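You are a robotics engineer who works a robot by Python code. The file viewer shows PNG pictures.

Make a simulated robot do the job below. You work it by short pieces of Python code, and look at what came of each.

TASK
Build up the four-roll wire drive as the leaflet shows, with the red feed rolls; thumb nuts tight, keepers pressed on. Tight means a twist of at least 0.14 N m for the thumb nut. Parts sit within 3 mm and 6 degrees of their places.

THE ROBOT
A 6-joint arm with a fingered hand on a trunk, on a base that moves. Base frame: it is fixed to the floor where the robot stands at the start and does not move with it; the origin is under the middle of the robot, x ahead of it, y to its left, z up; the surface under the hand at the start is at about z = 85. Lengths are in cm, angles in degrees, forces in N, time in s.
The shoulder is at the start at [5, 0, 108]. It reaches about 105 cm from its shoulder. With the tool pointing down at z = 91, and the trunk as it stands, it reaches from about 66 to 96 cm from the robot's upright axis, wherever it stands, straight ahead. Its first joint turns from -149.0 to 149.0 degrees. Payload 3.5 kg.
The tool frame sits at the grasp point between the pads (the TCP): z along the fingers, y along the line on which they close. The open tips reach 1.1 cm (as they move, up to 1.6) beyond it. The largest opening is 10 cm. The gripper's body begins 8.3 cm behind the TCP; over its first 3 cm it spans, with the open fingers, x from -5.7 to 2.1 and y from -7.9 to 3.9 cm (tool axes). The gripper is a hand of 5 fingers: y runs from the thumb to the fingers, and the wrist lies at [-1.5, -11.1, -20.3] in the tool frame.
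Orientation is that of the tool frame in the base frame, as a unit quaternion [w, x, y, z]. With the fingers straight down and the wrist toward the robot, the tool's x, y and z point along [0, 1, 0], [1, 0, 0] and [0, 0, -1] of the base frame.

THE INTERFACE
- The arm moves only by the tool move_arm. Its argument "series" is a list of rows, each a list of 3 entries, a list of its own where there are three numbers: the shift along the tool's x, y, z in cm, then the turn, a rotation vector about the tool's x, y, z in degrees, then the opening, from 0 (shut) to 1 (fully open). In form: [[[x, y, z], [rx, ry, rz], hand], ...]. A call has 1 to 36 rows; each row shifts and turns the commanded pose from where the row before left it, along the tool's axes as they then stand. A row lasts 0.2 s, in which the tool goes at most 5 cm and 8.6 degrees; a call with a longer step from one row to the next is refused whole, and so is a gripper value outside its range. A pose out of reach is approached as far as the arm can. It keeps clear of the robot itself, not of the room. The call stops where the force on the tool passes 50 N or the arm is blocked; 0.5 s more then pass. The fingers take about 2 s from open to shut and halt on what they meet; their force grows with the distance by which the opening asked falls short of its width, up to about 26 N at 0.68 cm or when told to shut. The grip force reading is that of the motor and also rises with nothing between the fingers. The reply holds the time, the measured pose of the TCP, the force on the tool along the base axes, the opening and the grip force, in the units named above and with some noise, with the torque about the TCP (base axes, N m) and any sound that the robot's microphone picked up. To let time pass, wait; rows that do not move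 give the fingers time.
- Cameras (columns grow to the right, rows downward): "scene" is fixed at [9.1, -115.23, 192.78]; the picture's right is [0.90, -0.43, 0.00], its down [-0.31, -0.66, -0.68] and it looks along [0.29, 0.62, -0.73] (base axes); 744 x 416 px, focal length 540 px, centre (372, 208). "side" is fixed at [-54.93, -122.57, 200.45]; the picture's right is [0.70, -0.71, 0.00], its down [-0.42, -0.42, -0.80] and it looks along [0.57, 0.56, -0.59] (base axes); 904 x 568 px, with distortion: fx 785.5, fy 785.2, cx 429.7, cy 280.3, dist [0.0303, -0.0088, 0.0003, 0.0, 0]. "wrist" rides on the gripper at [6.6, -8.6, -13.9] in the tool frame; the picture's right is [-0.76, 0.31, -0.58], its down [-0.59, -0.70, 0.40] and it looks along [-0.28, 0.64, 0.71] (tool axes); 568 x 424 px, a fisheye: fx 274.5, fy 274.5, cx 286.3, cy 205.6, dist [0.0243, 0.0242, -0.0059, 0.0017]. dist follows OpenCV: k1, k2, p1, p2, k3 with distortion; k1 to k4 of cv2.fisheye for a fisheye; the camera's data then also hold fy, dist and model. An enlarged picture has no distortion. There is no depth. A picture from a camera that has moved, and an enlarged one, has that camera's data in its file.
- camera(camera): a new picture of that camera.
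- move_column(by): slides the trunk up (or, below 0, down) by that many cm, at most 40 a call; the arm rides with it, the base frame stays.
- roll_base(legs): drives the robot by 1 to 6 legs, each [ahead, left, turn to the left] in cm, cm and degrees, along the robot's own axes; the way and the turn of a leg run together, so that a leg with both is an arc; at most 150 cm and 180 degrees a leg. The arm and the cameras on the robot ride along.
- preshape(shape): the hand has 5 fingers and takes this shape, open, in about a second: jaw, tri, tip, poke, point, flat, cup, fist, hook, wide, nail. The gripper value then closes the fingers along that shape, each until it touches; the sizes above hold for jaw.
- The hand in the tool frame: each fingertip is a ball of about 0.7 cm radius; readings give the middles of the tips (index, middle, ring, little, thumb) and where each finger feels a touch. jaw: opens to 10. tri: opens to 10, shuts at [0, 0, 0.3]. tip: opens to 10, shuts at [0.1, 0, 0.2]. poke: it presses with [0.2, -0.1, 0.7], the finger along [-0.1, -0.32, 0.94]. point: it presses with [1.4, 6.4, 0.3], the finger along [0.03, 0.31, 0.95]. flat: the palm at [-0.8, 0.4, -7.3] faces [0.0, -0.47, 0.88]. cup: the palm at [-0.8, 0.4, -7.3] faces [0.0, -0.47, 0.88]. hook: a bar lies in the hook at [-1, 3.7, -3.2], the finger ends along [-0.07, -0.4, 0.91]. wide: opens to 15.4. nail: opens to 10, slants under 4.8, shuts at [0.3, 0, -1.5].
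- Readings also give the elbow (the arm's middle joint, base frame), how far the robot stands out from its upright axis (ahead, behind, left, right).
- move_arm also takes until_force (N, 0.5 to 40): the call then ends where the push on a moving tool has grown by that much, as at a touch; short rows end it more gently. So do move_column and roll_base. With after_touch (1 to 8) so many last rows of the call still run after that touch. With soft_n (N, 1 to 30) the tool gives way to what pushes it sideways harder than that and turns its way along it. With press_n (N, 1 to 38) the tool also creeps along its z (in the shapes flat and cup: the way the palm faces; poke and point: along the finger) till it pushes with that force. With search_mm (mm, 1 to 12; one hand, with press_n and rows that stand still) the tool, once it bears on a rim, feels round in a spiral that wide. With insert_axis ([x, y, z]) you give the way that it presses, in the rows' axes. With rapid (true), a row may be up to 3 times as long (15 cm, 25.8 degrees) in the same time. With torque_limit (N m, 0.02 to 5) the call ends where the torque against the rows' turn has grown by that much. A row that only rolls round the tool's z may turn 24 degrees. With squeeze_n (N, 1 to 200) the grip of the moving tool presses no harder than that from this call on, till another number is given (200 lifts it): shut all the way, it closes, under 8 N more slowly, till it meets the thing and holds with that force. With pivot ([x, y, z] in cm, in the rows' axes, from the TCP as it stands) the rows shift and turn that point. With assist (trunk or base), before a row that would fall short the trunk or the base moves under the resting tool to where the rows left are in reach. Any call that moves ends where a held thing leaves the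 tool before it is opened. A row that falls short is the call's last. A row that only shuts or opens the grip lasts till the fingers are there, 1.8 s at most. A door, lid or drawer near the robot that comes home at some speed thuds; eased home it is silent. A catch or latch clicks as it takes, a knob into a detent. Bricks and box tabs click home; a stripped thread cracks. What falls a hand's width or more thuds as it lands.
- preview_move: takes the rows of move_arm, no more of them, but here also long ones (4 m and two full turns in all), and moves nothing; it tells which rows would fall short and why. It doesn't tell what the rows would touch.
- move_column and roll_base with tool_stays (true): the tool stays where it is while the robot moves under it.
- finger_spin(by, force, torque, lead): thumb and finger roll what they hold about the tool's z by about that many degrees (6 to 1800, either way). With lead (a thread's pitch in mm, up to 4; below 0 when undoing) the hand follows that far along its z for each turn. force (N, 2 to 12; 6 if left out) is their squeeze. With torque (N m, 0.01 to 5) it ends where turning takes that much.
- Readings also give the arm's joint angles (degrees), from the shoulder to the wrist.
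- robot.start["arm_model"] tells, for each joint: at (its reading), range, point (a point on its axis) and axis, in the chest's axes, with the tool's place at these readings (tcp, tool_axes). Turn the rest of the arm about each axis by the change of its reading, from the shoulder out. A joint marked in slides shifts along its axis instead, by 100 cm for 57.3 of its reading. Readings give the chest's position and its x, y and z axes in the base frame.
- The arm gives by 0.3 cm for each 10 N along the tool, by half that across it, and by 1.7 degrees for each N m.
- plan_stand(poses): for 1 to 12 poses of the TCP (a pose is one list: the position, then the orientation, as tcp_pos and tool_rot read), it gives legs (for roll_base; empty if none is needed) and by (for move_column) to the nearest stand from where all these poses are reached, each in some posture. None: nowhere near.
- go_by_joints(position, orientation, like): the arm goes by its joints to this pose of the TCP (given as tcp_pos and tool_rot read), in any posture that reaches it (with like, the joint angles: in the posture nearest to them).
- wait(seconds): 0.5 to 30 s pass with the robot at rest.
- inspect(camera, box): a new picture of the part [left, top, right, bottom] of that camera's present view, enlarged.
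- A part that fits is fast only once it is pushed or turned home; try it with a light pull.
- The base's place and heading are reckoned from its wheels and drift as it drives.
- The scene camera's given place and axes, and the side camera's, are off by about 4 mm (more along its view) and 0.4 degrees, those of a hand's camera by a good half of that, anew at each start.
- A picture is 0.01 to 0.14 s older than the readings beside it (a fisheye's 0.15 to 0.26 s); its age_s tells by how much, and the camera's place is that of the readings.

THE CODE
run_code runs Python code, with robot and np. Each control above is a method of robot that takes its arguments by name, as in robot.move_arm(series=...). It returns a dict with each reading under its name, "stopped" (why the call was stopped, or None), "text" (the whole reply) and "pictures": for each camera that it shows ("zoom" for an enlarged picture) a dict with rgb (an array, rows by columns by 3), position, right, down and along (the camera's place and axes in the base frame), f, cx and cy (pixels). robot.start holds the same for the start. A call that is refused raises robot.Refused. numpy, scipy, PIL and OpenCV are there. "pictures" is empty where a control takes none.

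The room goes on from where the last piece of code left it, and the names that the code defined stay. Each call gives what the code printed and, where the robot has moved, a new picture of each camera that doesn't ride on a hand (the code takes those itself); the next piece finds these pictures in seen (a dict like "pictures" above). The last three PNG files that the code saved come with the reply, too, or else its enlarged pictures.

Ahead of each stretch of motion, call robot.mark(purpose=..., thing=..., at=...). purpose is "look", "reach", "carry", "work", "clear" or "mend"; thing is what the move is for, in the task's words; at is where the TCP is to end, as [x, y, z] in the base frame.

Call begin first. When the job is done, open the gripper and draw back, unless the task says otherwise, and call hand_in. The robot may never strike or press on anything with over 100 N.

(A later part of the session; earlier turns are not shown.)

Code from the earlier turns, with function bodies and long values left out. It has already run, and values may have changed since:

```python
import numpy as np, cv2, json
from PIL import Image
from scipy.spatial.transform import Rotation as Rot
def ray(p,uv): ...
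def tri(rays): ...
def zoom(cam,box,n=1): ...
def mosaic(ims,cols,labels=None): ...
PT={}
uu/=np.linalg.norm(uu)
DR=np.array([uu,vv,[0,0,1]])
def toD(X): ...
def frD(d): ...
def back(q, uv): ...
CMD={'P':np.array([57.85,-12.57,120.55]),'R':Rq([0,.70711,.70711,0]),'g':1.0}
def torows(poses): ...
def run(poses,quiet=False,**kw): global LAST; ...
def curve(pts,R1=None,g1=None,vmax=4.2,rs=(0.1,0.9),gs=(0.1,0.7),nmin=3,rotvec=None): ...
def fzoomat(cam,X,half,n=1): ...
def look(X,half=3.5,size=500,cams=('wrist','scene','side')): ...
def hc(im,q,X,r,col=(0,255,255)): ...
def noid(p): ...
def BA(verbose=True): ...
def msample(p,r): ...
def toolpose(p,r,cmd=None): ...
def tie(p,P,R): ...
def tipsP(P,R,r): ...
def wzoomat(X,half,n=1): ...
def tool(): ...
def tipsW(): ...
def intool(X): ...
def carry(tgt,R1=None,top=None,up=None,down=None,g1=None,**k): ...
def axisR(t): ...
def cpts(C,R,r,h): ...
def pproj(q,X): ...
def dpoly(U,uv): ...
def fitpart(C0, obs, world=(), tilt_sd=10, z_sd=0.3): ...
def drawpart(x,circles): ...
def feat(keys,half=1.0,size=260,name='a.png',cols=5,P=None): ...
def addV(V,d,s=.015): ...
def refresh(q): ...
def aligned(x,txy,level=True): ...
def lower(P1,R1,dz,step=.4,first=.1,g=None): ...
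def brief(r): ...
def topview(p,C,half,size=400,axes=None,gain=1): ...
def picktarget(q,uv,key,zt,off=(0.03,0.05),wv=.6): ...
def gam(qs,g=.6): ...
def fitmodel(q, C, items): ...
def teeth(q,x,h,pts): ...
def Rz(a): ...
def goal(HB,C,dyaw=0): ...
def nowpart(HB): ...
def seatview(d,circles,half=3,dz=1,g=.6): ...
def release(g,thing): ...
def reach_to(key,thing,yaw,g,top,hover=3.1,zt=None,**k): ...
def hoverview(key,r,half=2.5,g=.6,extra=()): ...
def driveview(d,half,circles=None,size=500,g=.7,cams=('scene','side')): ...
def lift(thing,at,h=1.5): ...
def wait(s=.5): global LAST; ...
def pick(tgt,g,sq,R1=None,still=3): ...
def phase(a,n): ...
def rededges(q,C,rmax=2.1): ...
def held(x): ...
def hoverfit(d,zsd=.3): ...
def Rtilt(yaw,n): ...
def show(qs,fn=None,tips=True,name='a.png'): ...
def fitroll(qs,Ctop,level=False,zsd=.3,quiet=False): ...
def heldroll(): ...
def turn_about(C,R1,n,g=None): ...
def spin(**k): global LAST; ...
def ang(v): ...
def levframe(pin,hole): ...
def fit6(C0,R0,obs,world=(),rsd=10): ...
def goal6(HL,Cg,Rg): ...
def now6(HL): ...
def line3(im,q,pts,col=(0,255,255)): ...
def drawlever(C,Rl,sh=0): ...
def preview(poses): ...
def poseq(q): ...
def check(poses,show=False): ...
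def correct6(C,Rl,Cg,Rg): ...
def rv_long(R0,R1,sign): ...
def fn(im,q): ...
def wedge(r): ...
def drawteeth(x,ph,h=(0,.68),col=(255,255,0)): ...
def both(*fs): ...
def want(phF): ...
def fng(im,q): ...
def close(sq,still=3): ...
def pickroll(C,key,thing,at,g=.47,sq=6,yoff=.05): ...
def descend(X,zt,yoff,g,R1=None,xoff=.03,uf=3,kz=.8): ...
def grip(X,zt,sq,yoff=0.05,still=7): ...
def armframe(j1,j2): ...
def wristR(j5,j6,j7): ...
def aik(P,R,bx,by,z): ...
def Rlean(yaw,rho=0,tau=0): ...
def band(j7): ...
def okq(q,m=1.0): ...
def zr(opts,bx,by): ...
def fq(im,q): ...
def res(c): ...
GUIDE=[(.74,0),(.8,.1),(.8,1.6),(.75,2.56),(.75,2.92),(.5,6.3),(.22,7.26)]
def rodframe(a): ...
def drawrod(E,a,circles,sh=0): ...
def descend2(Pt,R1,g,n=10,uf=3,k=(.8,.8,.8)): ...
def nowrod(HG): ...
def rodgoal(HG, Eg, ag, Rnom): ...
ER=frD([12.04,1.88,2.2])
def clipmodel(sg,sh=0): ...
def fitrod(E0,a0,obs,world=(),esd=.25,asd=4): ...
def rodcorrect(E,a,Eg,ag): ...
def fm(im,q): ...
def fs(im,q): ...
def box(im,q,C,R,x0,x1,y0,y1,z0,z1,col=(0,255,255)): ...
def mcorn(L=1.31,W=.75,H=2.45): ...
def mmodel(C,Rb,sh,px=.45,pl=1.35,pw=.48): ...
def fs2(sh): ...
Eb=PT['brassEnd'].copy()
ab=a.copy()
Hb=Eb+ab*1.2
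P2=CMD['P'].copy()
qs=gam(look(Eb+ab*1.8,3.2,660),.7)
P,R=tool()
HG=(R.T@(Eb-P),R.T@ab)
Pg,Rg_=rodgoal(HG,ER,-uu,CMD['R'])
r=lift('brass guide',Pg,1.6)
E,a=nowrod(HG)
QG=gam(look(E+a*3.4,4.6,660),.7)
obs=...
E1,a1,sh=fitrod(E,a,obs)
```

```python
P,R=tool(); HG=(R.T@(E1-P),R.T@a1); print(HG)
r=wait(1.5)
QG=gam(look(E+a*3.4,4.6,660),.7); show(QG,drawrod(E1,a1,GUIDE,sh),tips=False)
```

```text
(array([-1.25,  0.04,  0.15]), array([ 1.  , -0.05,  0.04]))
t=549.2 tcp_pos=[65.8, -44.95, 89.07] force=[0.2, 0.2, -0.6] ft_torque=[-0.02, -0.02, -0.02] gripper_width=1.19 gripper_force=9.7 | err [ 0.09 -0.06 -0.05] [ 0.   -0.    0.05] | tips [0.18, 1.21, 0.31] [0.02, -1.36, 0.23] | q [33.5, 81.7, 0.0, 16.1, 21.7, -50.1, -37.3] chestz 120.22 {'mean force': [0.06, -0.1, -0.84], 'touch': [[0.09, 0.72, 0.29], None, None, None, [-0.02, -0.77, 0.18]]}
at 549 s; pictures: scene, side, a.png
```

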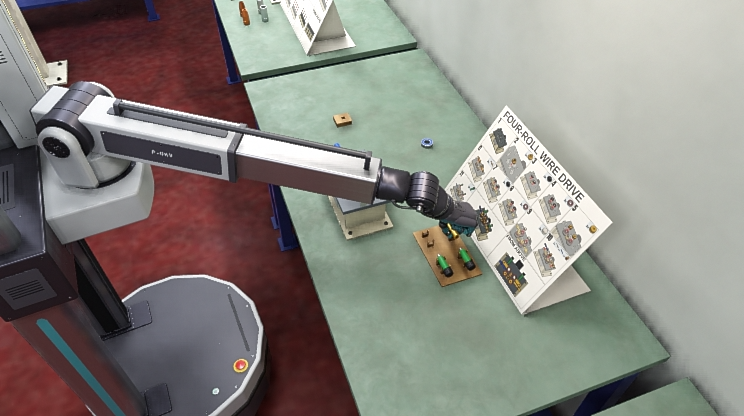

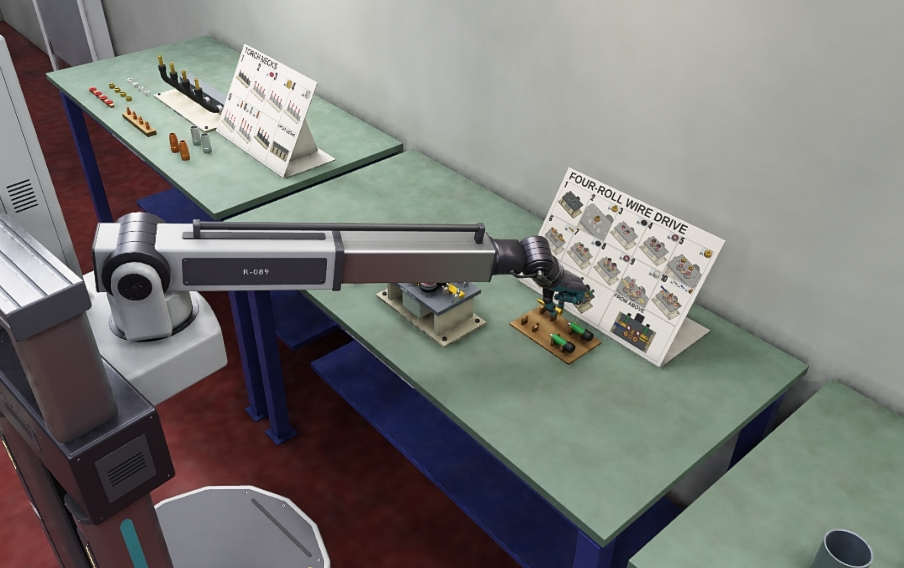

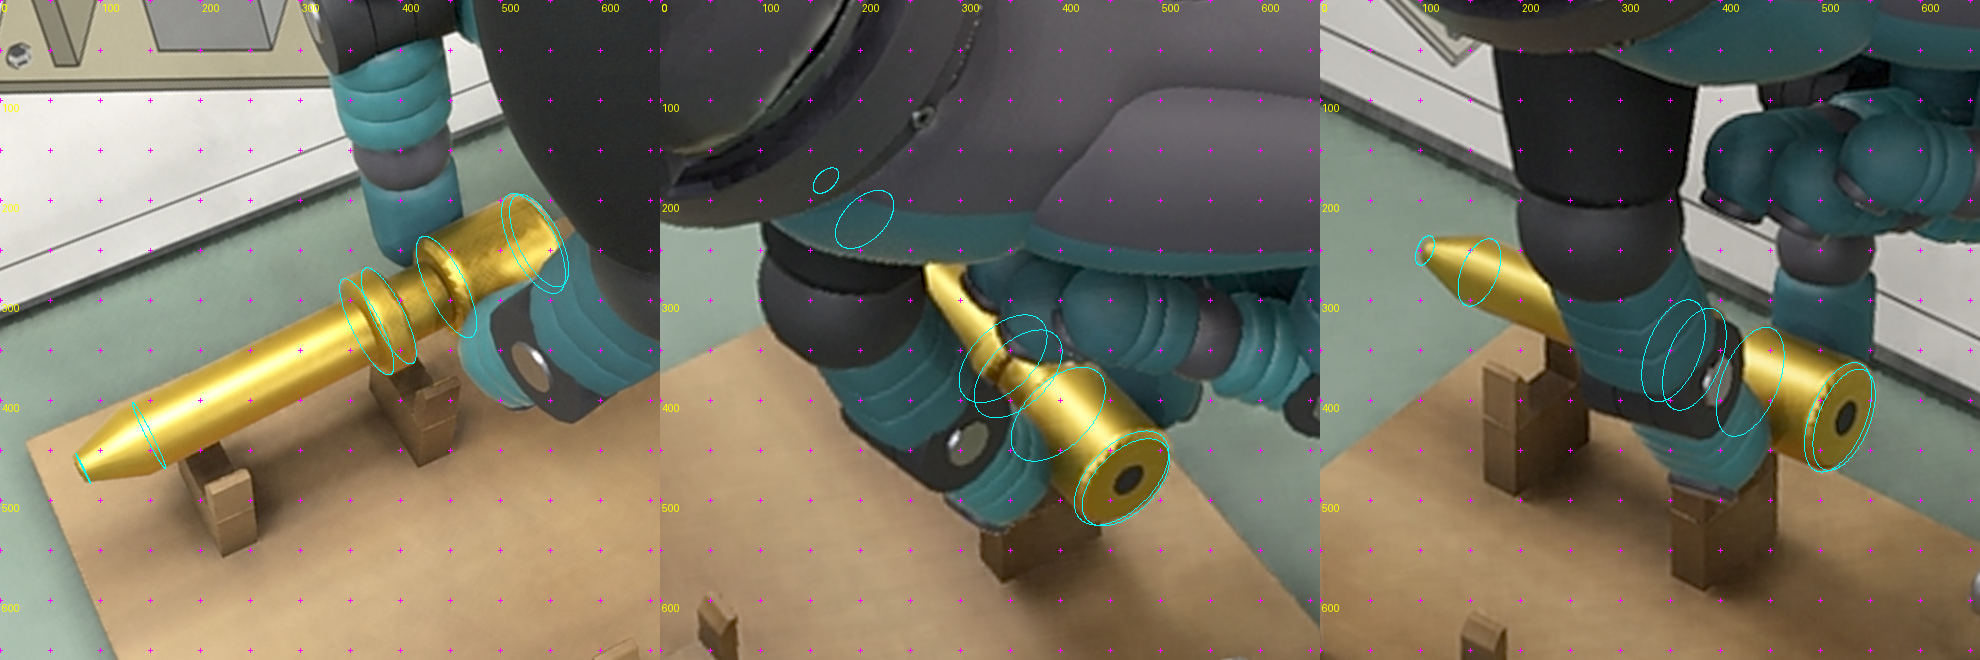

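```python
ERh=frD([12.04,1.88,3.65])
Pg,Rg_=rodgoal(HG,ERh,-uu,tool()[1]); Pg=Pg+(CMD['P']-tool()[0])*.5
print(Pg,np.degrees(Rot.from_matrix(Rg_@CMD['R'].T).as_rotvec()),aik(Pg-[0,0,1.5],Rg_,-12.96,-3.64,120.3))
ps=carry(Pg,Rg_,top=102.5,vmax=2.6); print(len(ps),np.array([p[0] for p in ps]).round(1))
ok=check(ps+[(Pg-[0,0,1.6],Rg_,0)])
if ok:
    r=run(ps); print(r.get('touch'))
    E,a=nowrod(HG); print(toD(E),DR@a)
    QG=gam(look(frD([8.6,1.88,3.0]),4.6,660),.7); show(QG,both(drawrod(E,a,GUIDE,sh),clipmodel(1,sh)),tips=False)
```

```text
[ 46.87 -31.33  97.81] [ 2.53 -0.25 -2.54] [ 33.29  85.85  52.12  20.9  -54.2  -32.  ]
19 [[ 65.7 -44.9  89.4]
 [ 65.7 -44.9  90.2]
 [ 65.7 -44.9  91.5]
 [ 65.7 -44.9  93.3]
 [ 65.5 -44.7  95.6]
 [ 65.  -44.4  98. ]
 [ 63.8 -43.5 100. ]
 [ 62.  -42.2 101.1]
 [ 60.  -40.8 101.7]
 [ 58.  -39.4 102.1]
 [ 56.  -37.9 102.2]
 [ 54.  -36.5 102.3]
 [ 52.  -35.  102.2]
 [ 50.  -33.6 101.9]
 [ 48.2 -32.3 101.3]
 [ 47.1 -31.5 100.1]
 [ 46.9 -31.3  98.9]
 [ 46.9 -31.3  98.1]
 [ 46.9 -31.3  97.8]]
t=553.3 tcp_pos=[46.81, -31.34, 97.69] force=[-0.7, -0.6, -0.4] ft_torque=[-0.05, 0.02, -0.04] gripper_width=1.01 gripper_force=10.6 | err [-0.06 -0.01 -0.12] [ 0.05 -0.04  0.24] | tips [0.27, 1.12, 0.26] [0.06, -1.38, 0.24] | q [33.0, 87.3, 0.0, 2.5, 20.5, -55.5, -31.2] chestz 120.22 {'touch': [[0.19, 0.67, 0.3], None, None, None, [0.17, -0.86, 0.18]]}
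[[0.19, 0.67, 0.3], None, None, None, [0.17, -0.86, 0.18]]
[12.05  1.85  3.56] [-1. -0.  0.]
at 553 s; pictures: scene, side, a.png
```

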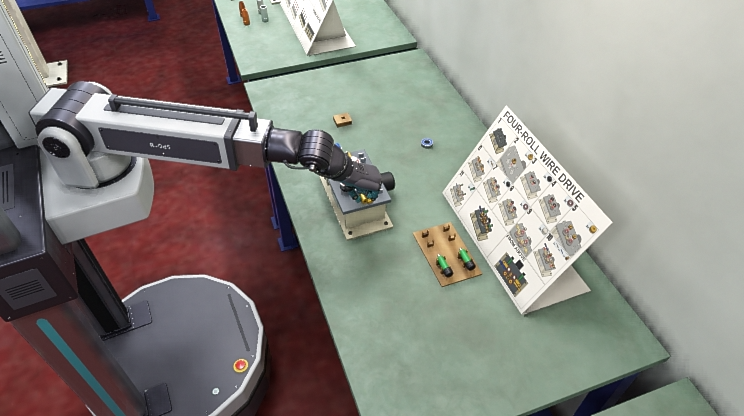

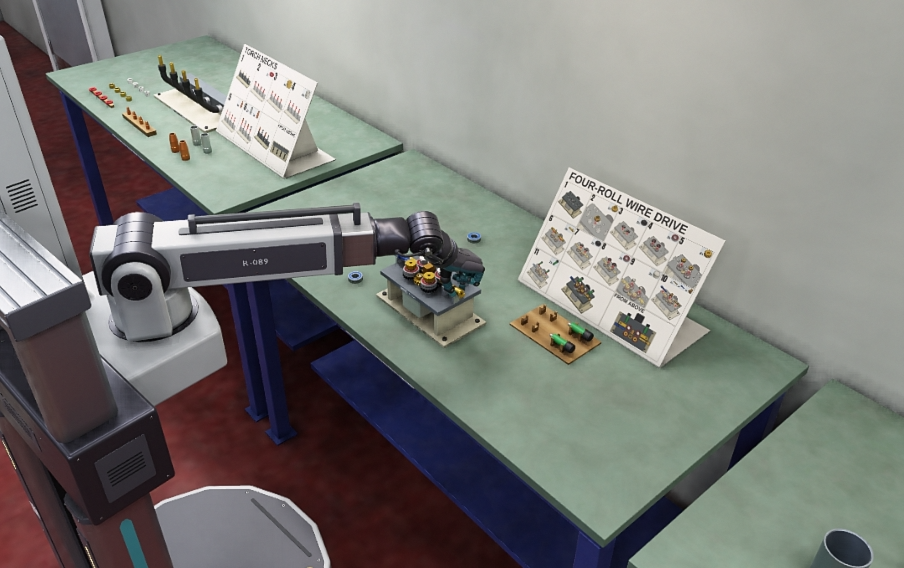

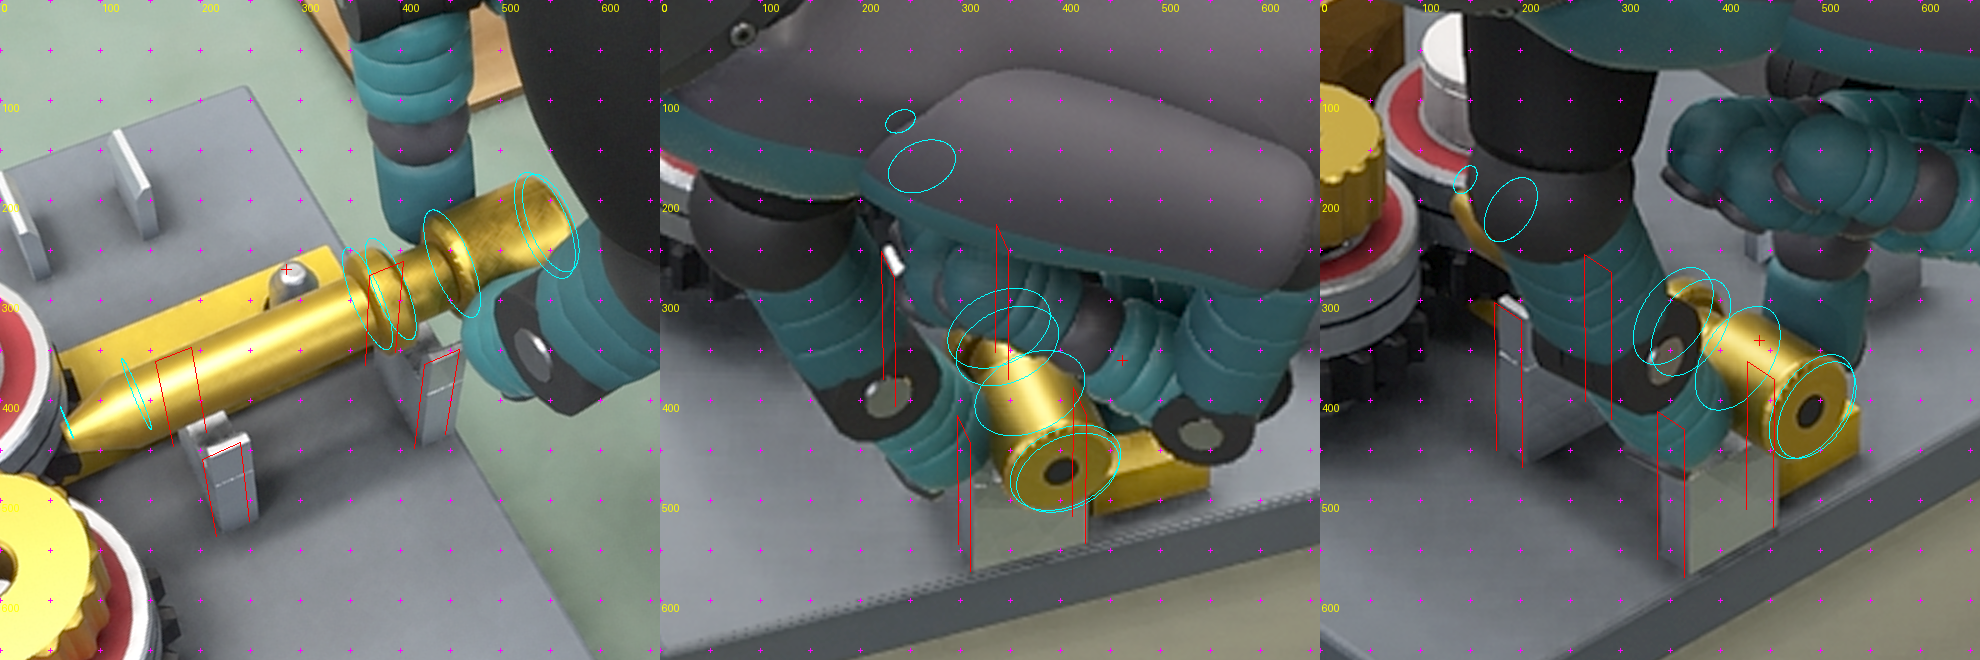

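```python
obs=[(QG[0],0,7.26,[(67,434)]),(QG[2],0,7.26,[(139,203)]),(QG[1],0,0,[(399,470)]),(QG[2],0,0,[(490,411)]),
     (QG[0],.8,.1,[(524,178),(540,179),(558,200),(569,226)]),(QG[0],.75,2.92,[(352,253),(385,347)])]
wd=[(QG[0],PT['pivR'],(293,270)),(QG[0],frD([9.67,1.05,2.6]),(428,366)),(QG[0],frD([10.23,1.05,2.6]),(462,349)),(QG[0],frD([6.83,1.05,2.6]),(249,441))]
E1,a1,sh1=fitrod(E,a,obs,wd)
print(toD(E1+a1*7.26), toD(E1+a1*2.08), toD(E1+a1*5.45))
q2=gam(look(frD([9.95,1.88,2.6]),2.0,660,('wrist','side')),.7)+gam(look(frD([6.2,1.88,2.6]),2.0,660,('wrist',)),.7)
show(QG,both(drawrod(E1,a1,GUIDE,sh1),clipmodel(1,sh1)),tips=False)
show(q2,both(drawrod(E1,a1,GUIDE,sh1),clipmodel(1,sh1)),tips=False,name='b.png')
```

```text
end [12.    1.76  3.59] axis [-1.    0.01 -0.05] wshift [0.03 0.05 0.01] sd [0.02 0.02 0.03 0.58 0.95] rms 1.25
[4.75 1.82 3.2 ] [9.92 1.77 3.47] [6.56 1.8  3.3 ]
at 553 s; pictures: a.png, b.png
```

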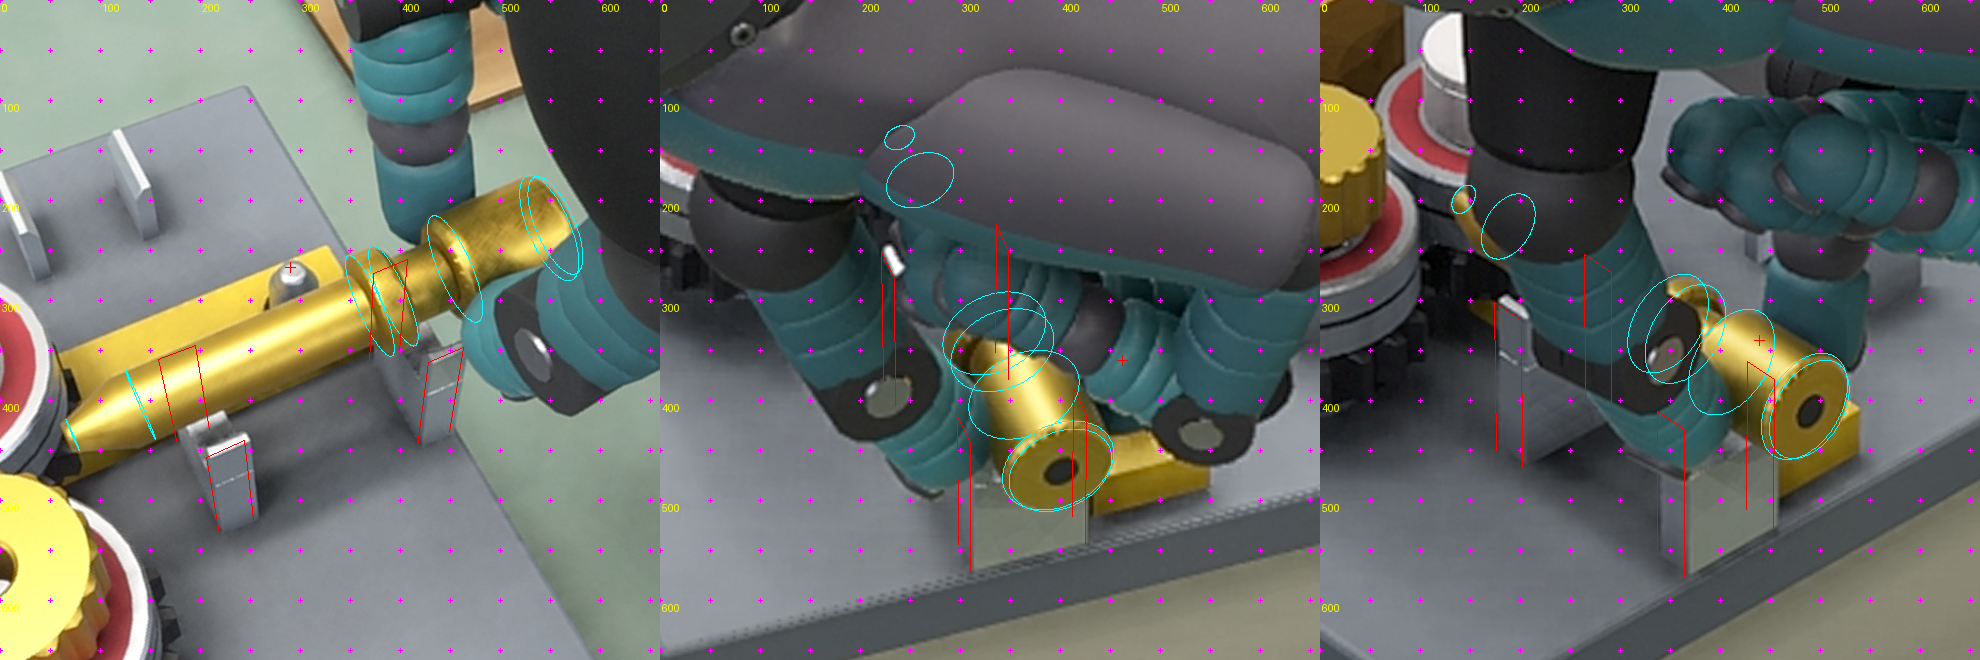

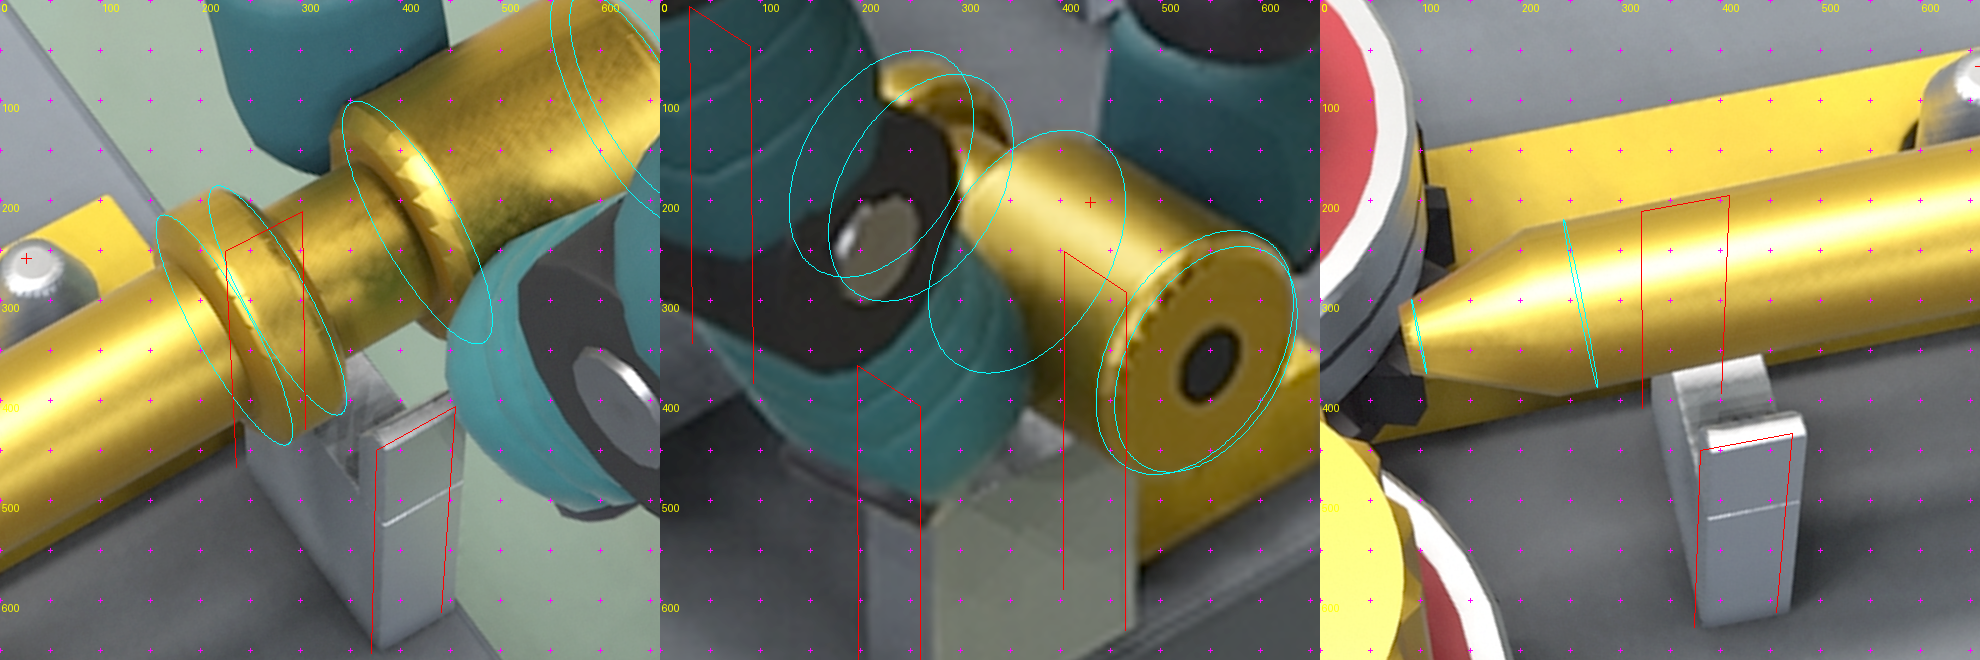

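```python
P,R=tool(); HG=(R.T@(E1-P),R.T@a1)
ag=-uu+np.array([0,0,-.012]); ag/=np.linalg.norm(ag)
P1,R1=rodcorrect(E1,a1,frD([12.08,1.89,3.52]),ag); print(P1-CMD['P'],np.degrees(Rot.from_matrix(R1@CMD['R'].T).as_rotvec()))
r=run(lower(P1,R1,1.42,step=.3),until_force=3); print(r.get('touch'))
E,a=nowrod(HG); print(toD(E),DR@a)
QG=gam(look(frD([8.6,1.88,2.2]),4.6,660),.7); show(QG,both(drawrod(ER,-uu,GUIDE,sh1)),tips=False)
```

```text
[ 0.11 -0.1  -0.02] [ 2.36 -0.22  0.47]
t=555.0 tcp_pos=[46.92, -31.32, 96.47] force=[0.5, -2.2, 1.1] ft_torque=[0.01, 0.01, 0.01] gripper_width=0.91 gripper_force=9.6 | err [-0.06  0.11  0.09] [-0.31 -0.37 -0.33] | tips [0.27, 1.12, 0.26] [0.06, -1.38, 0.24] | q [33.7, 85.8, 0.0, 2.8, 23.3, -55.0, -32.5] chestz 120.28 {'touch': [[0.21, 0.7, 0.29], None, None, None, [0.12, -0.91, 0.17]]}
[[0.21, 0.7, 0.29], None, None, None, [0.12, -0.91, 0.17]]
[12.03  1.88  2.26] [-1.    0.01 -0.02]
at 555 s; pictures: scene, side, a.png
```

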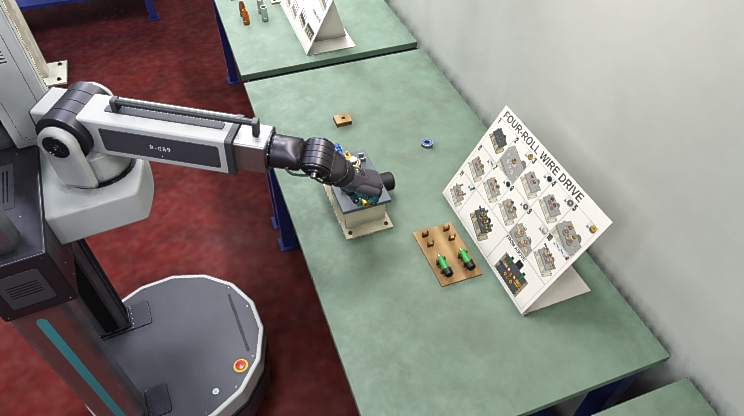

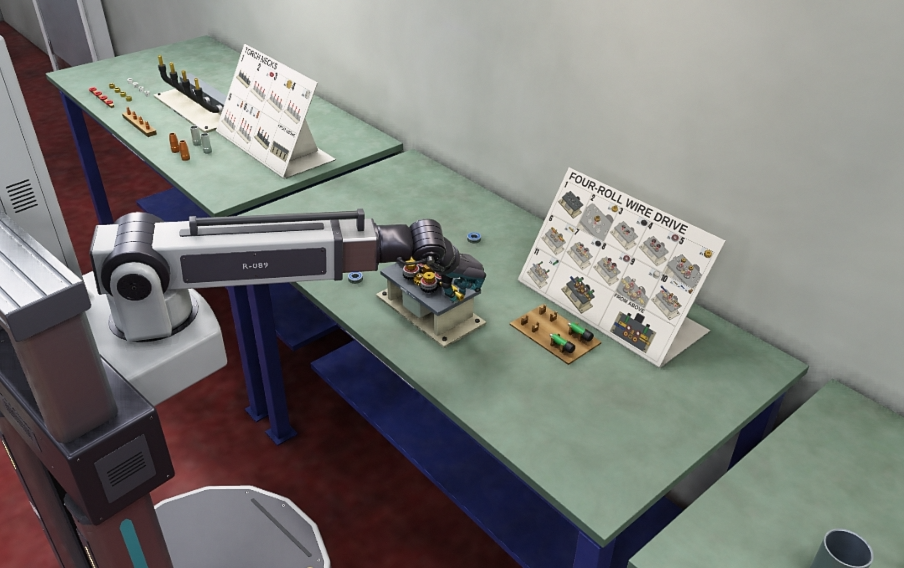

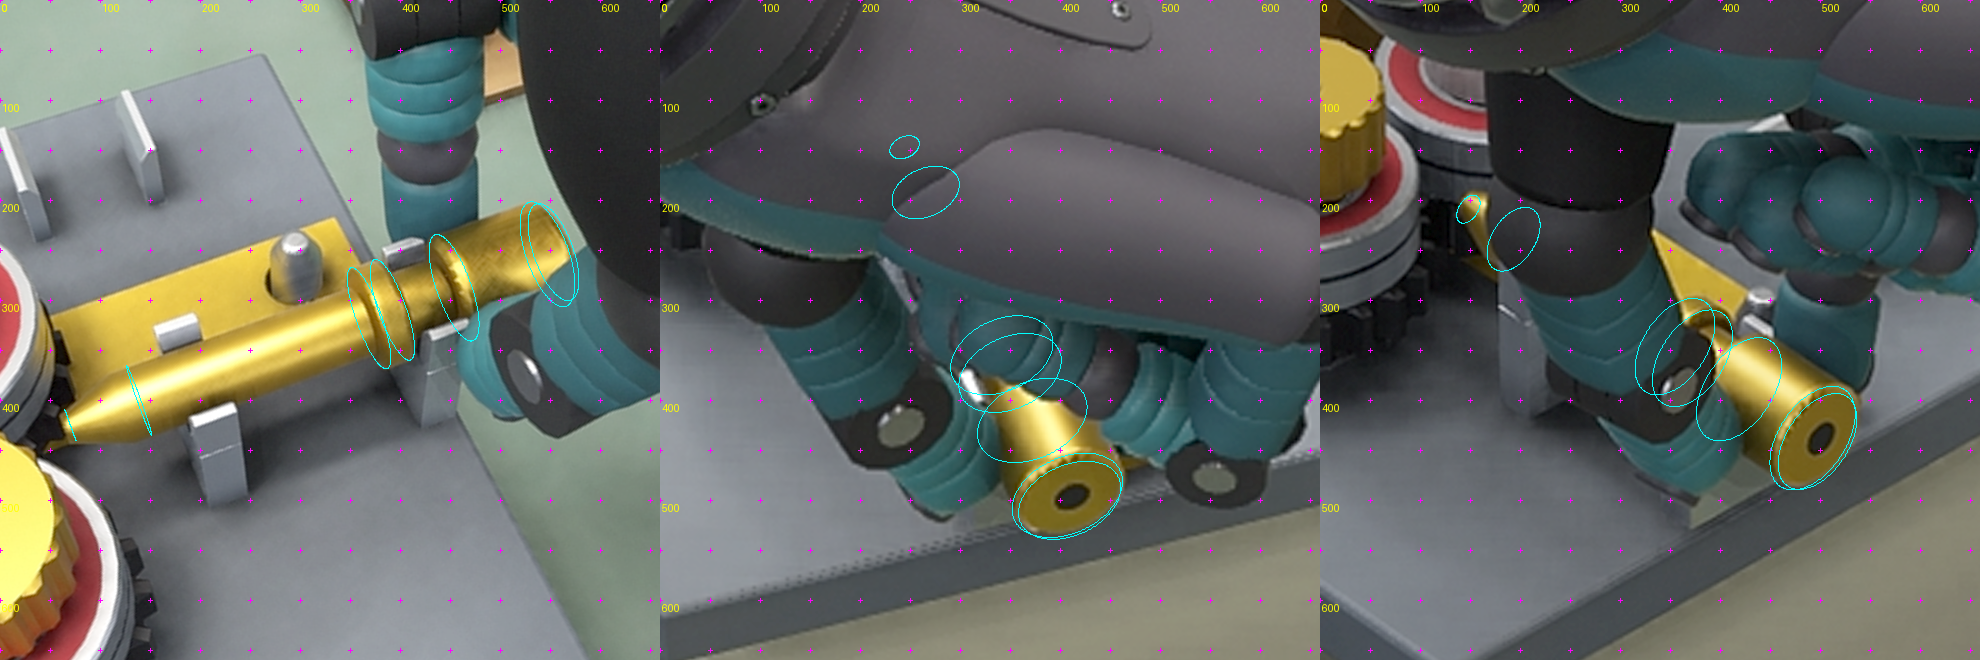

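```python
p1=zoom('side',[505,235,625,320],3); p2=zoom('side',[585,290,695,365],3)
ims=[Image.fromarray(p['rgb']).resize((1000,int(1000*p['rgb'].shape[0]/p['rgb'].shape[1])),Image.LANCZOS) for p in (p1,p2)]
mosaic(ims,2).save('a.png')
qs=gam(look([62.2,-51.5,87.2],6.0,900,('scene','side')),.7); QT=qs
show(qs,None,tips=False,name='b.png')
```

```text
at 555 s; pictures: a.png, b.png
```

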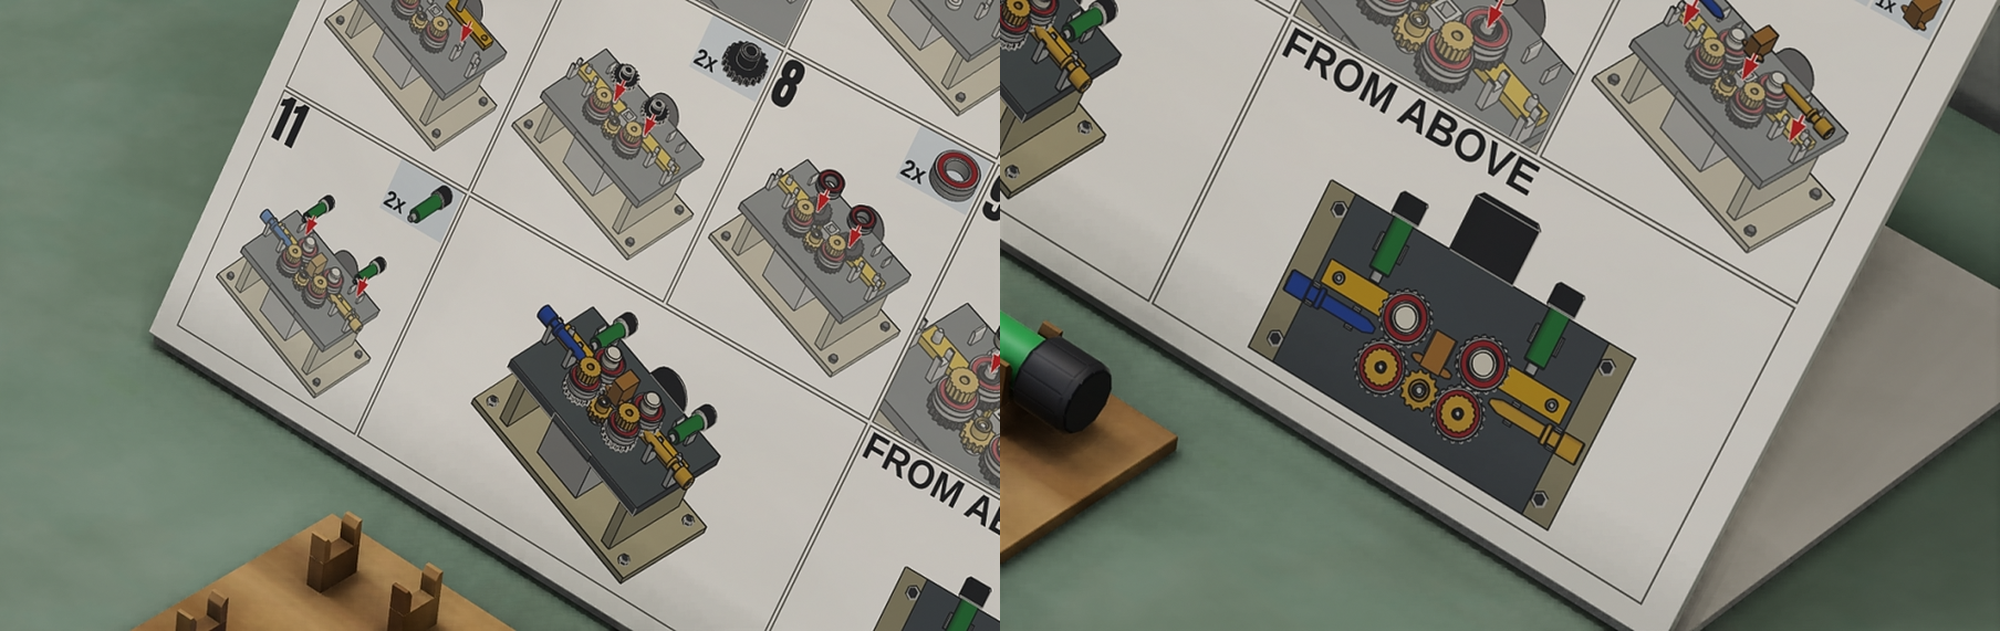

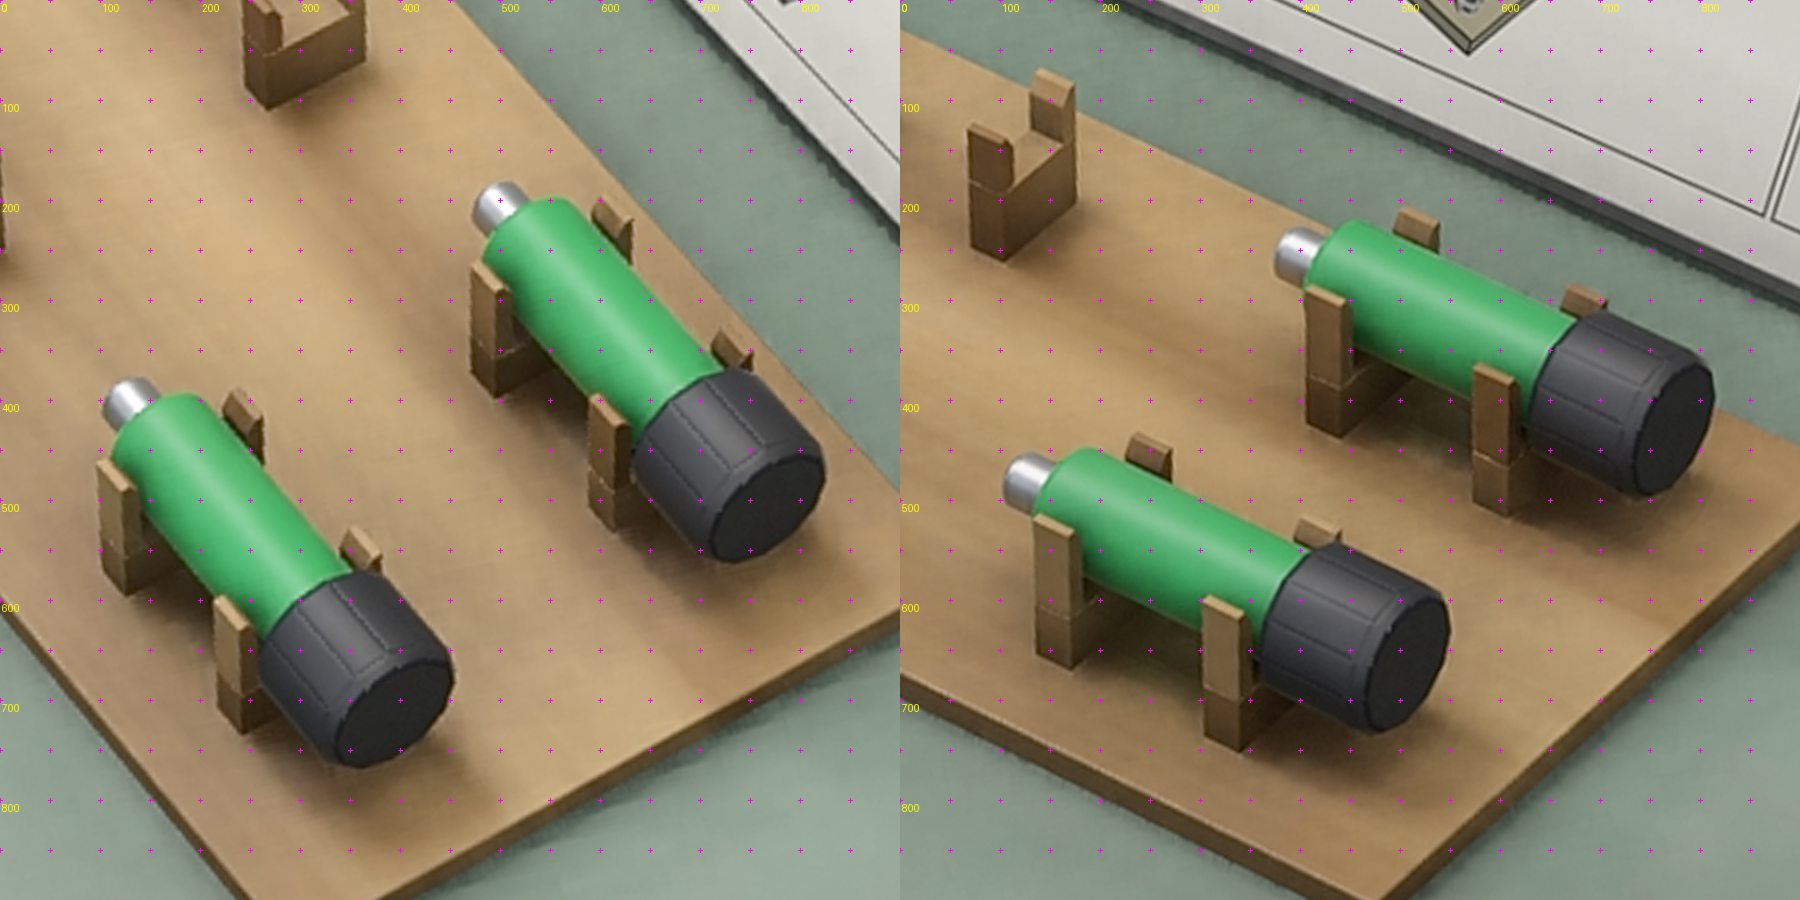

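```python
for k,(e1,e2,n1,n2) in {'g1':((394,712),(507,666),(126,398),(122,479)),'g2':((767,507),(772,428),(496,203),(393,254))}.items():
    Xe,e_=tri([ray(QT[0],e1),ray(QT[1],e2)]); Xn,n_=tri([ray(QT[0],n1),ray(QT[1],n2)])
    print(k,Xe,e_,Xn,n_,np.linalg.norm(Xn-Xe),ang(Xn-Xe)); PT[k+'End']=Xe; PT[k+'Nose']=Xn
TEN=[(1.0,0),(1.1,.1),(1.1,1.6),(.8,1.7),(.8,5.65),(.42,6.4)]
at=np.array([np.cos(np.radians(84.6)),np.sin(np.radians(84.6)),0])
show(QT,both(drawrod(PT['g1End'],at,TEN,0),drawrod(PT['g2End'],at,TEN,0)),tips=False,name='b.png')
```

```text
g1 [ 58.88 -54.37  87.13] [np.float64(0.02350159804798375), np.float64(0.023501598047986634)] [ 59.43 -48.06  87.2 ] [np.float64(0.01725556561593396), np.float64(0.01725556561591829)] 6.328691376578152 84.98867159925587
g2 [ 64.81 -54.95  87.22] [np.float64(0.002787984506372059), np.float64(0.002787984506375401)] [ 65.44 -48.61  87.15] [np.float64(0.02351429907423186), np.float64(0.02351429907422467)] 6.369744303073791 84.30540815313584
at 555 s; pictures: b.png
```

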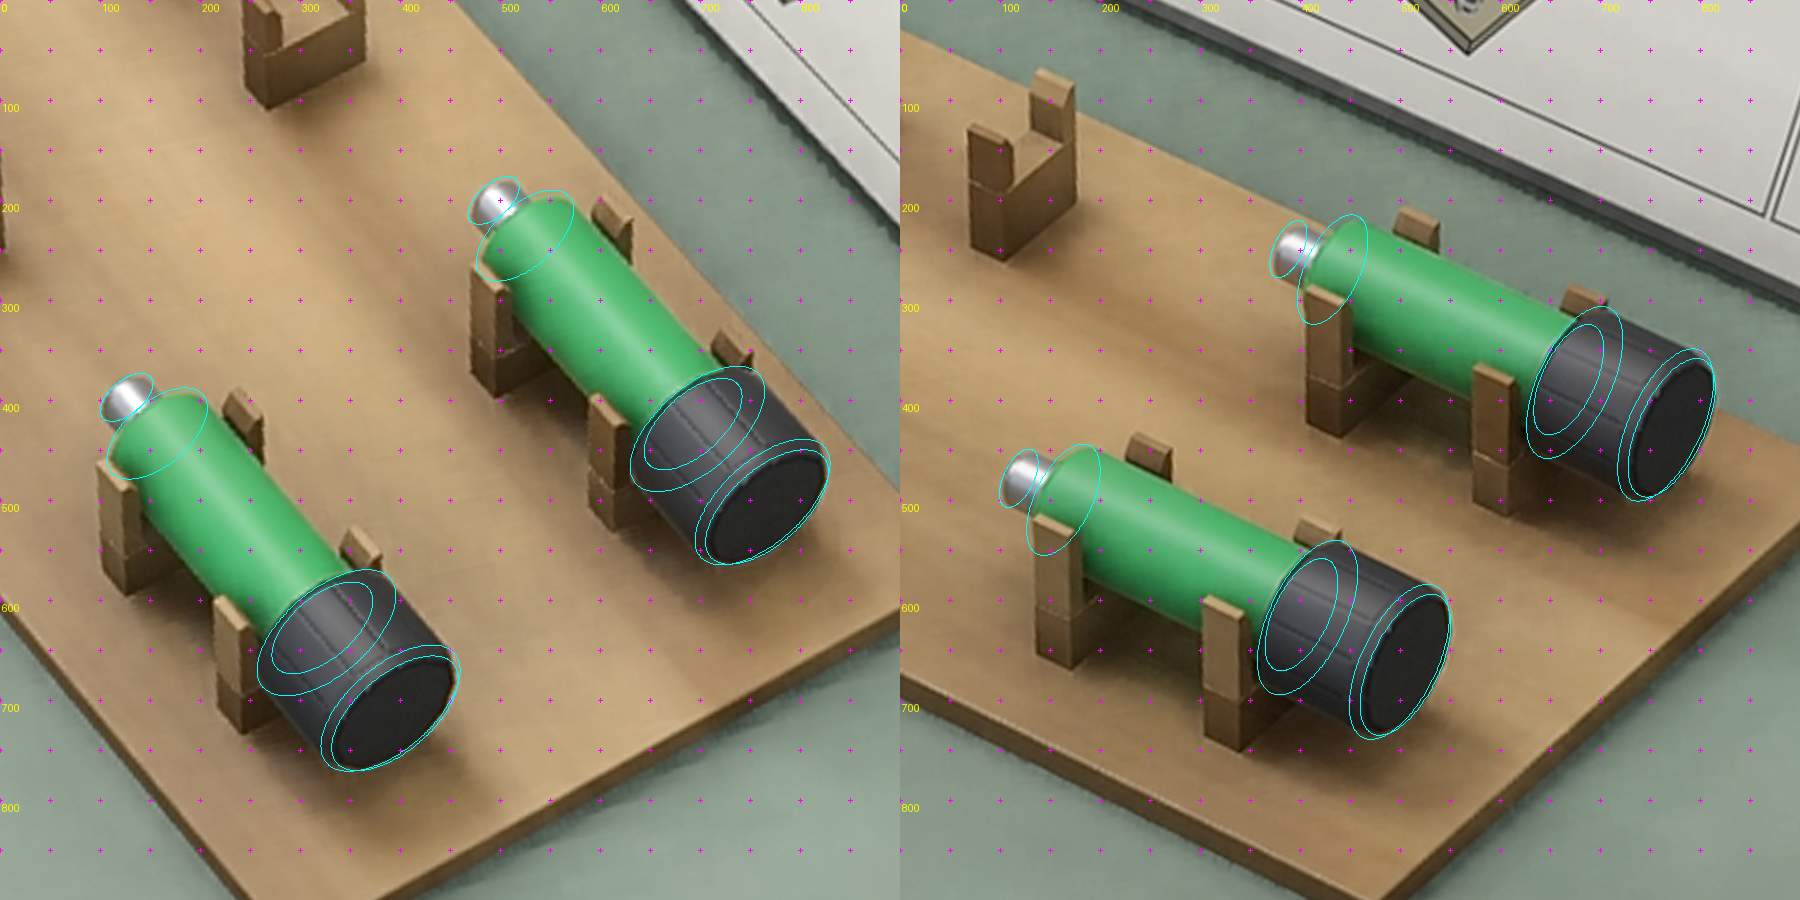

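```python
print([toD(PT[k]) for k in ('pBL','pBR','pFL','pFR')])
def tabmodel(sg,sh=0,uc=6.36,hw=(.85,1.1),v0=6.7,v1=8.1,h=1.5,vb=9.38,vl=4.58,hl=.8):
    def fn(im,q):
        s=sh if q['src']['cam']=='wrist' else 0
        for e in (-1,1):
            for w in hw:
                u=sg*uc+e*w; line3(im,q,[frD([u,v0,0])-s,frD([u,v0,h])-s,frD([u,v1,h])-s,frD([u,v1,0])-s],(255,0,0))
        line3(im,q,[frD([sg*2,vb,0])-s,frD([sg*10.3,vb,0])-s],(255,0,0))
        line3(im,q,[frD([sg*5,vl,hl])-s,frD([sg*9.5,vl,hl])-s],(255,0,0))
    return fn
QR=gam(look(frD([6.6,7,.6]),3.6,800,('wrist','side')),.7)
show(QR,tabmodel(1,sh1),tips=False)
QL=gam(look(frD([-6.6,7,.6]),3.6,800,('scene','side')),.7)
show(QL,tabmodel(-1),tips=False,name='b.png')
```

```text
[array([-10.34,   9.35,  -0.01]), array([10.32,  9.37, -0.  ]), array([-10.29,  -3.58,   0.  ]), array([10.34, -3.52, -0.  ])]
at 555 s; pictures: a.png, b.png
```

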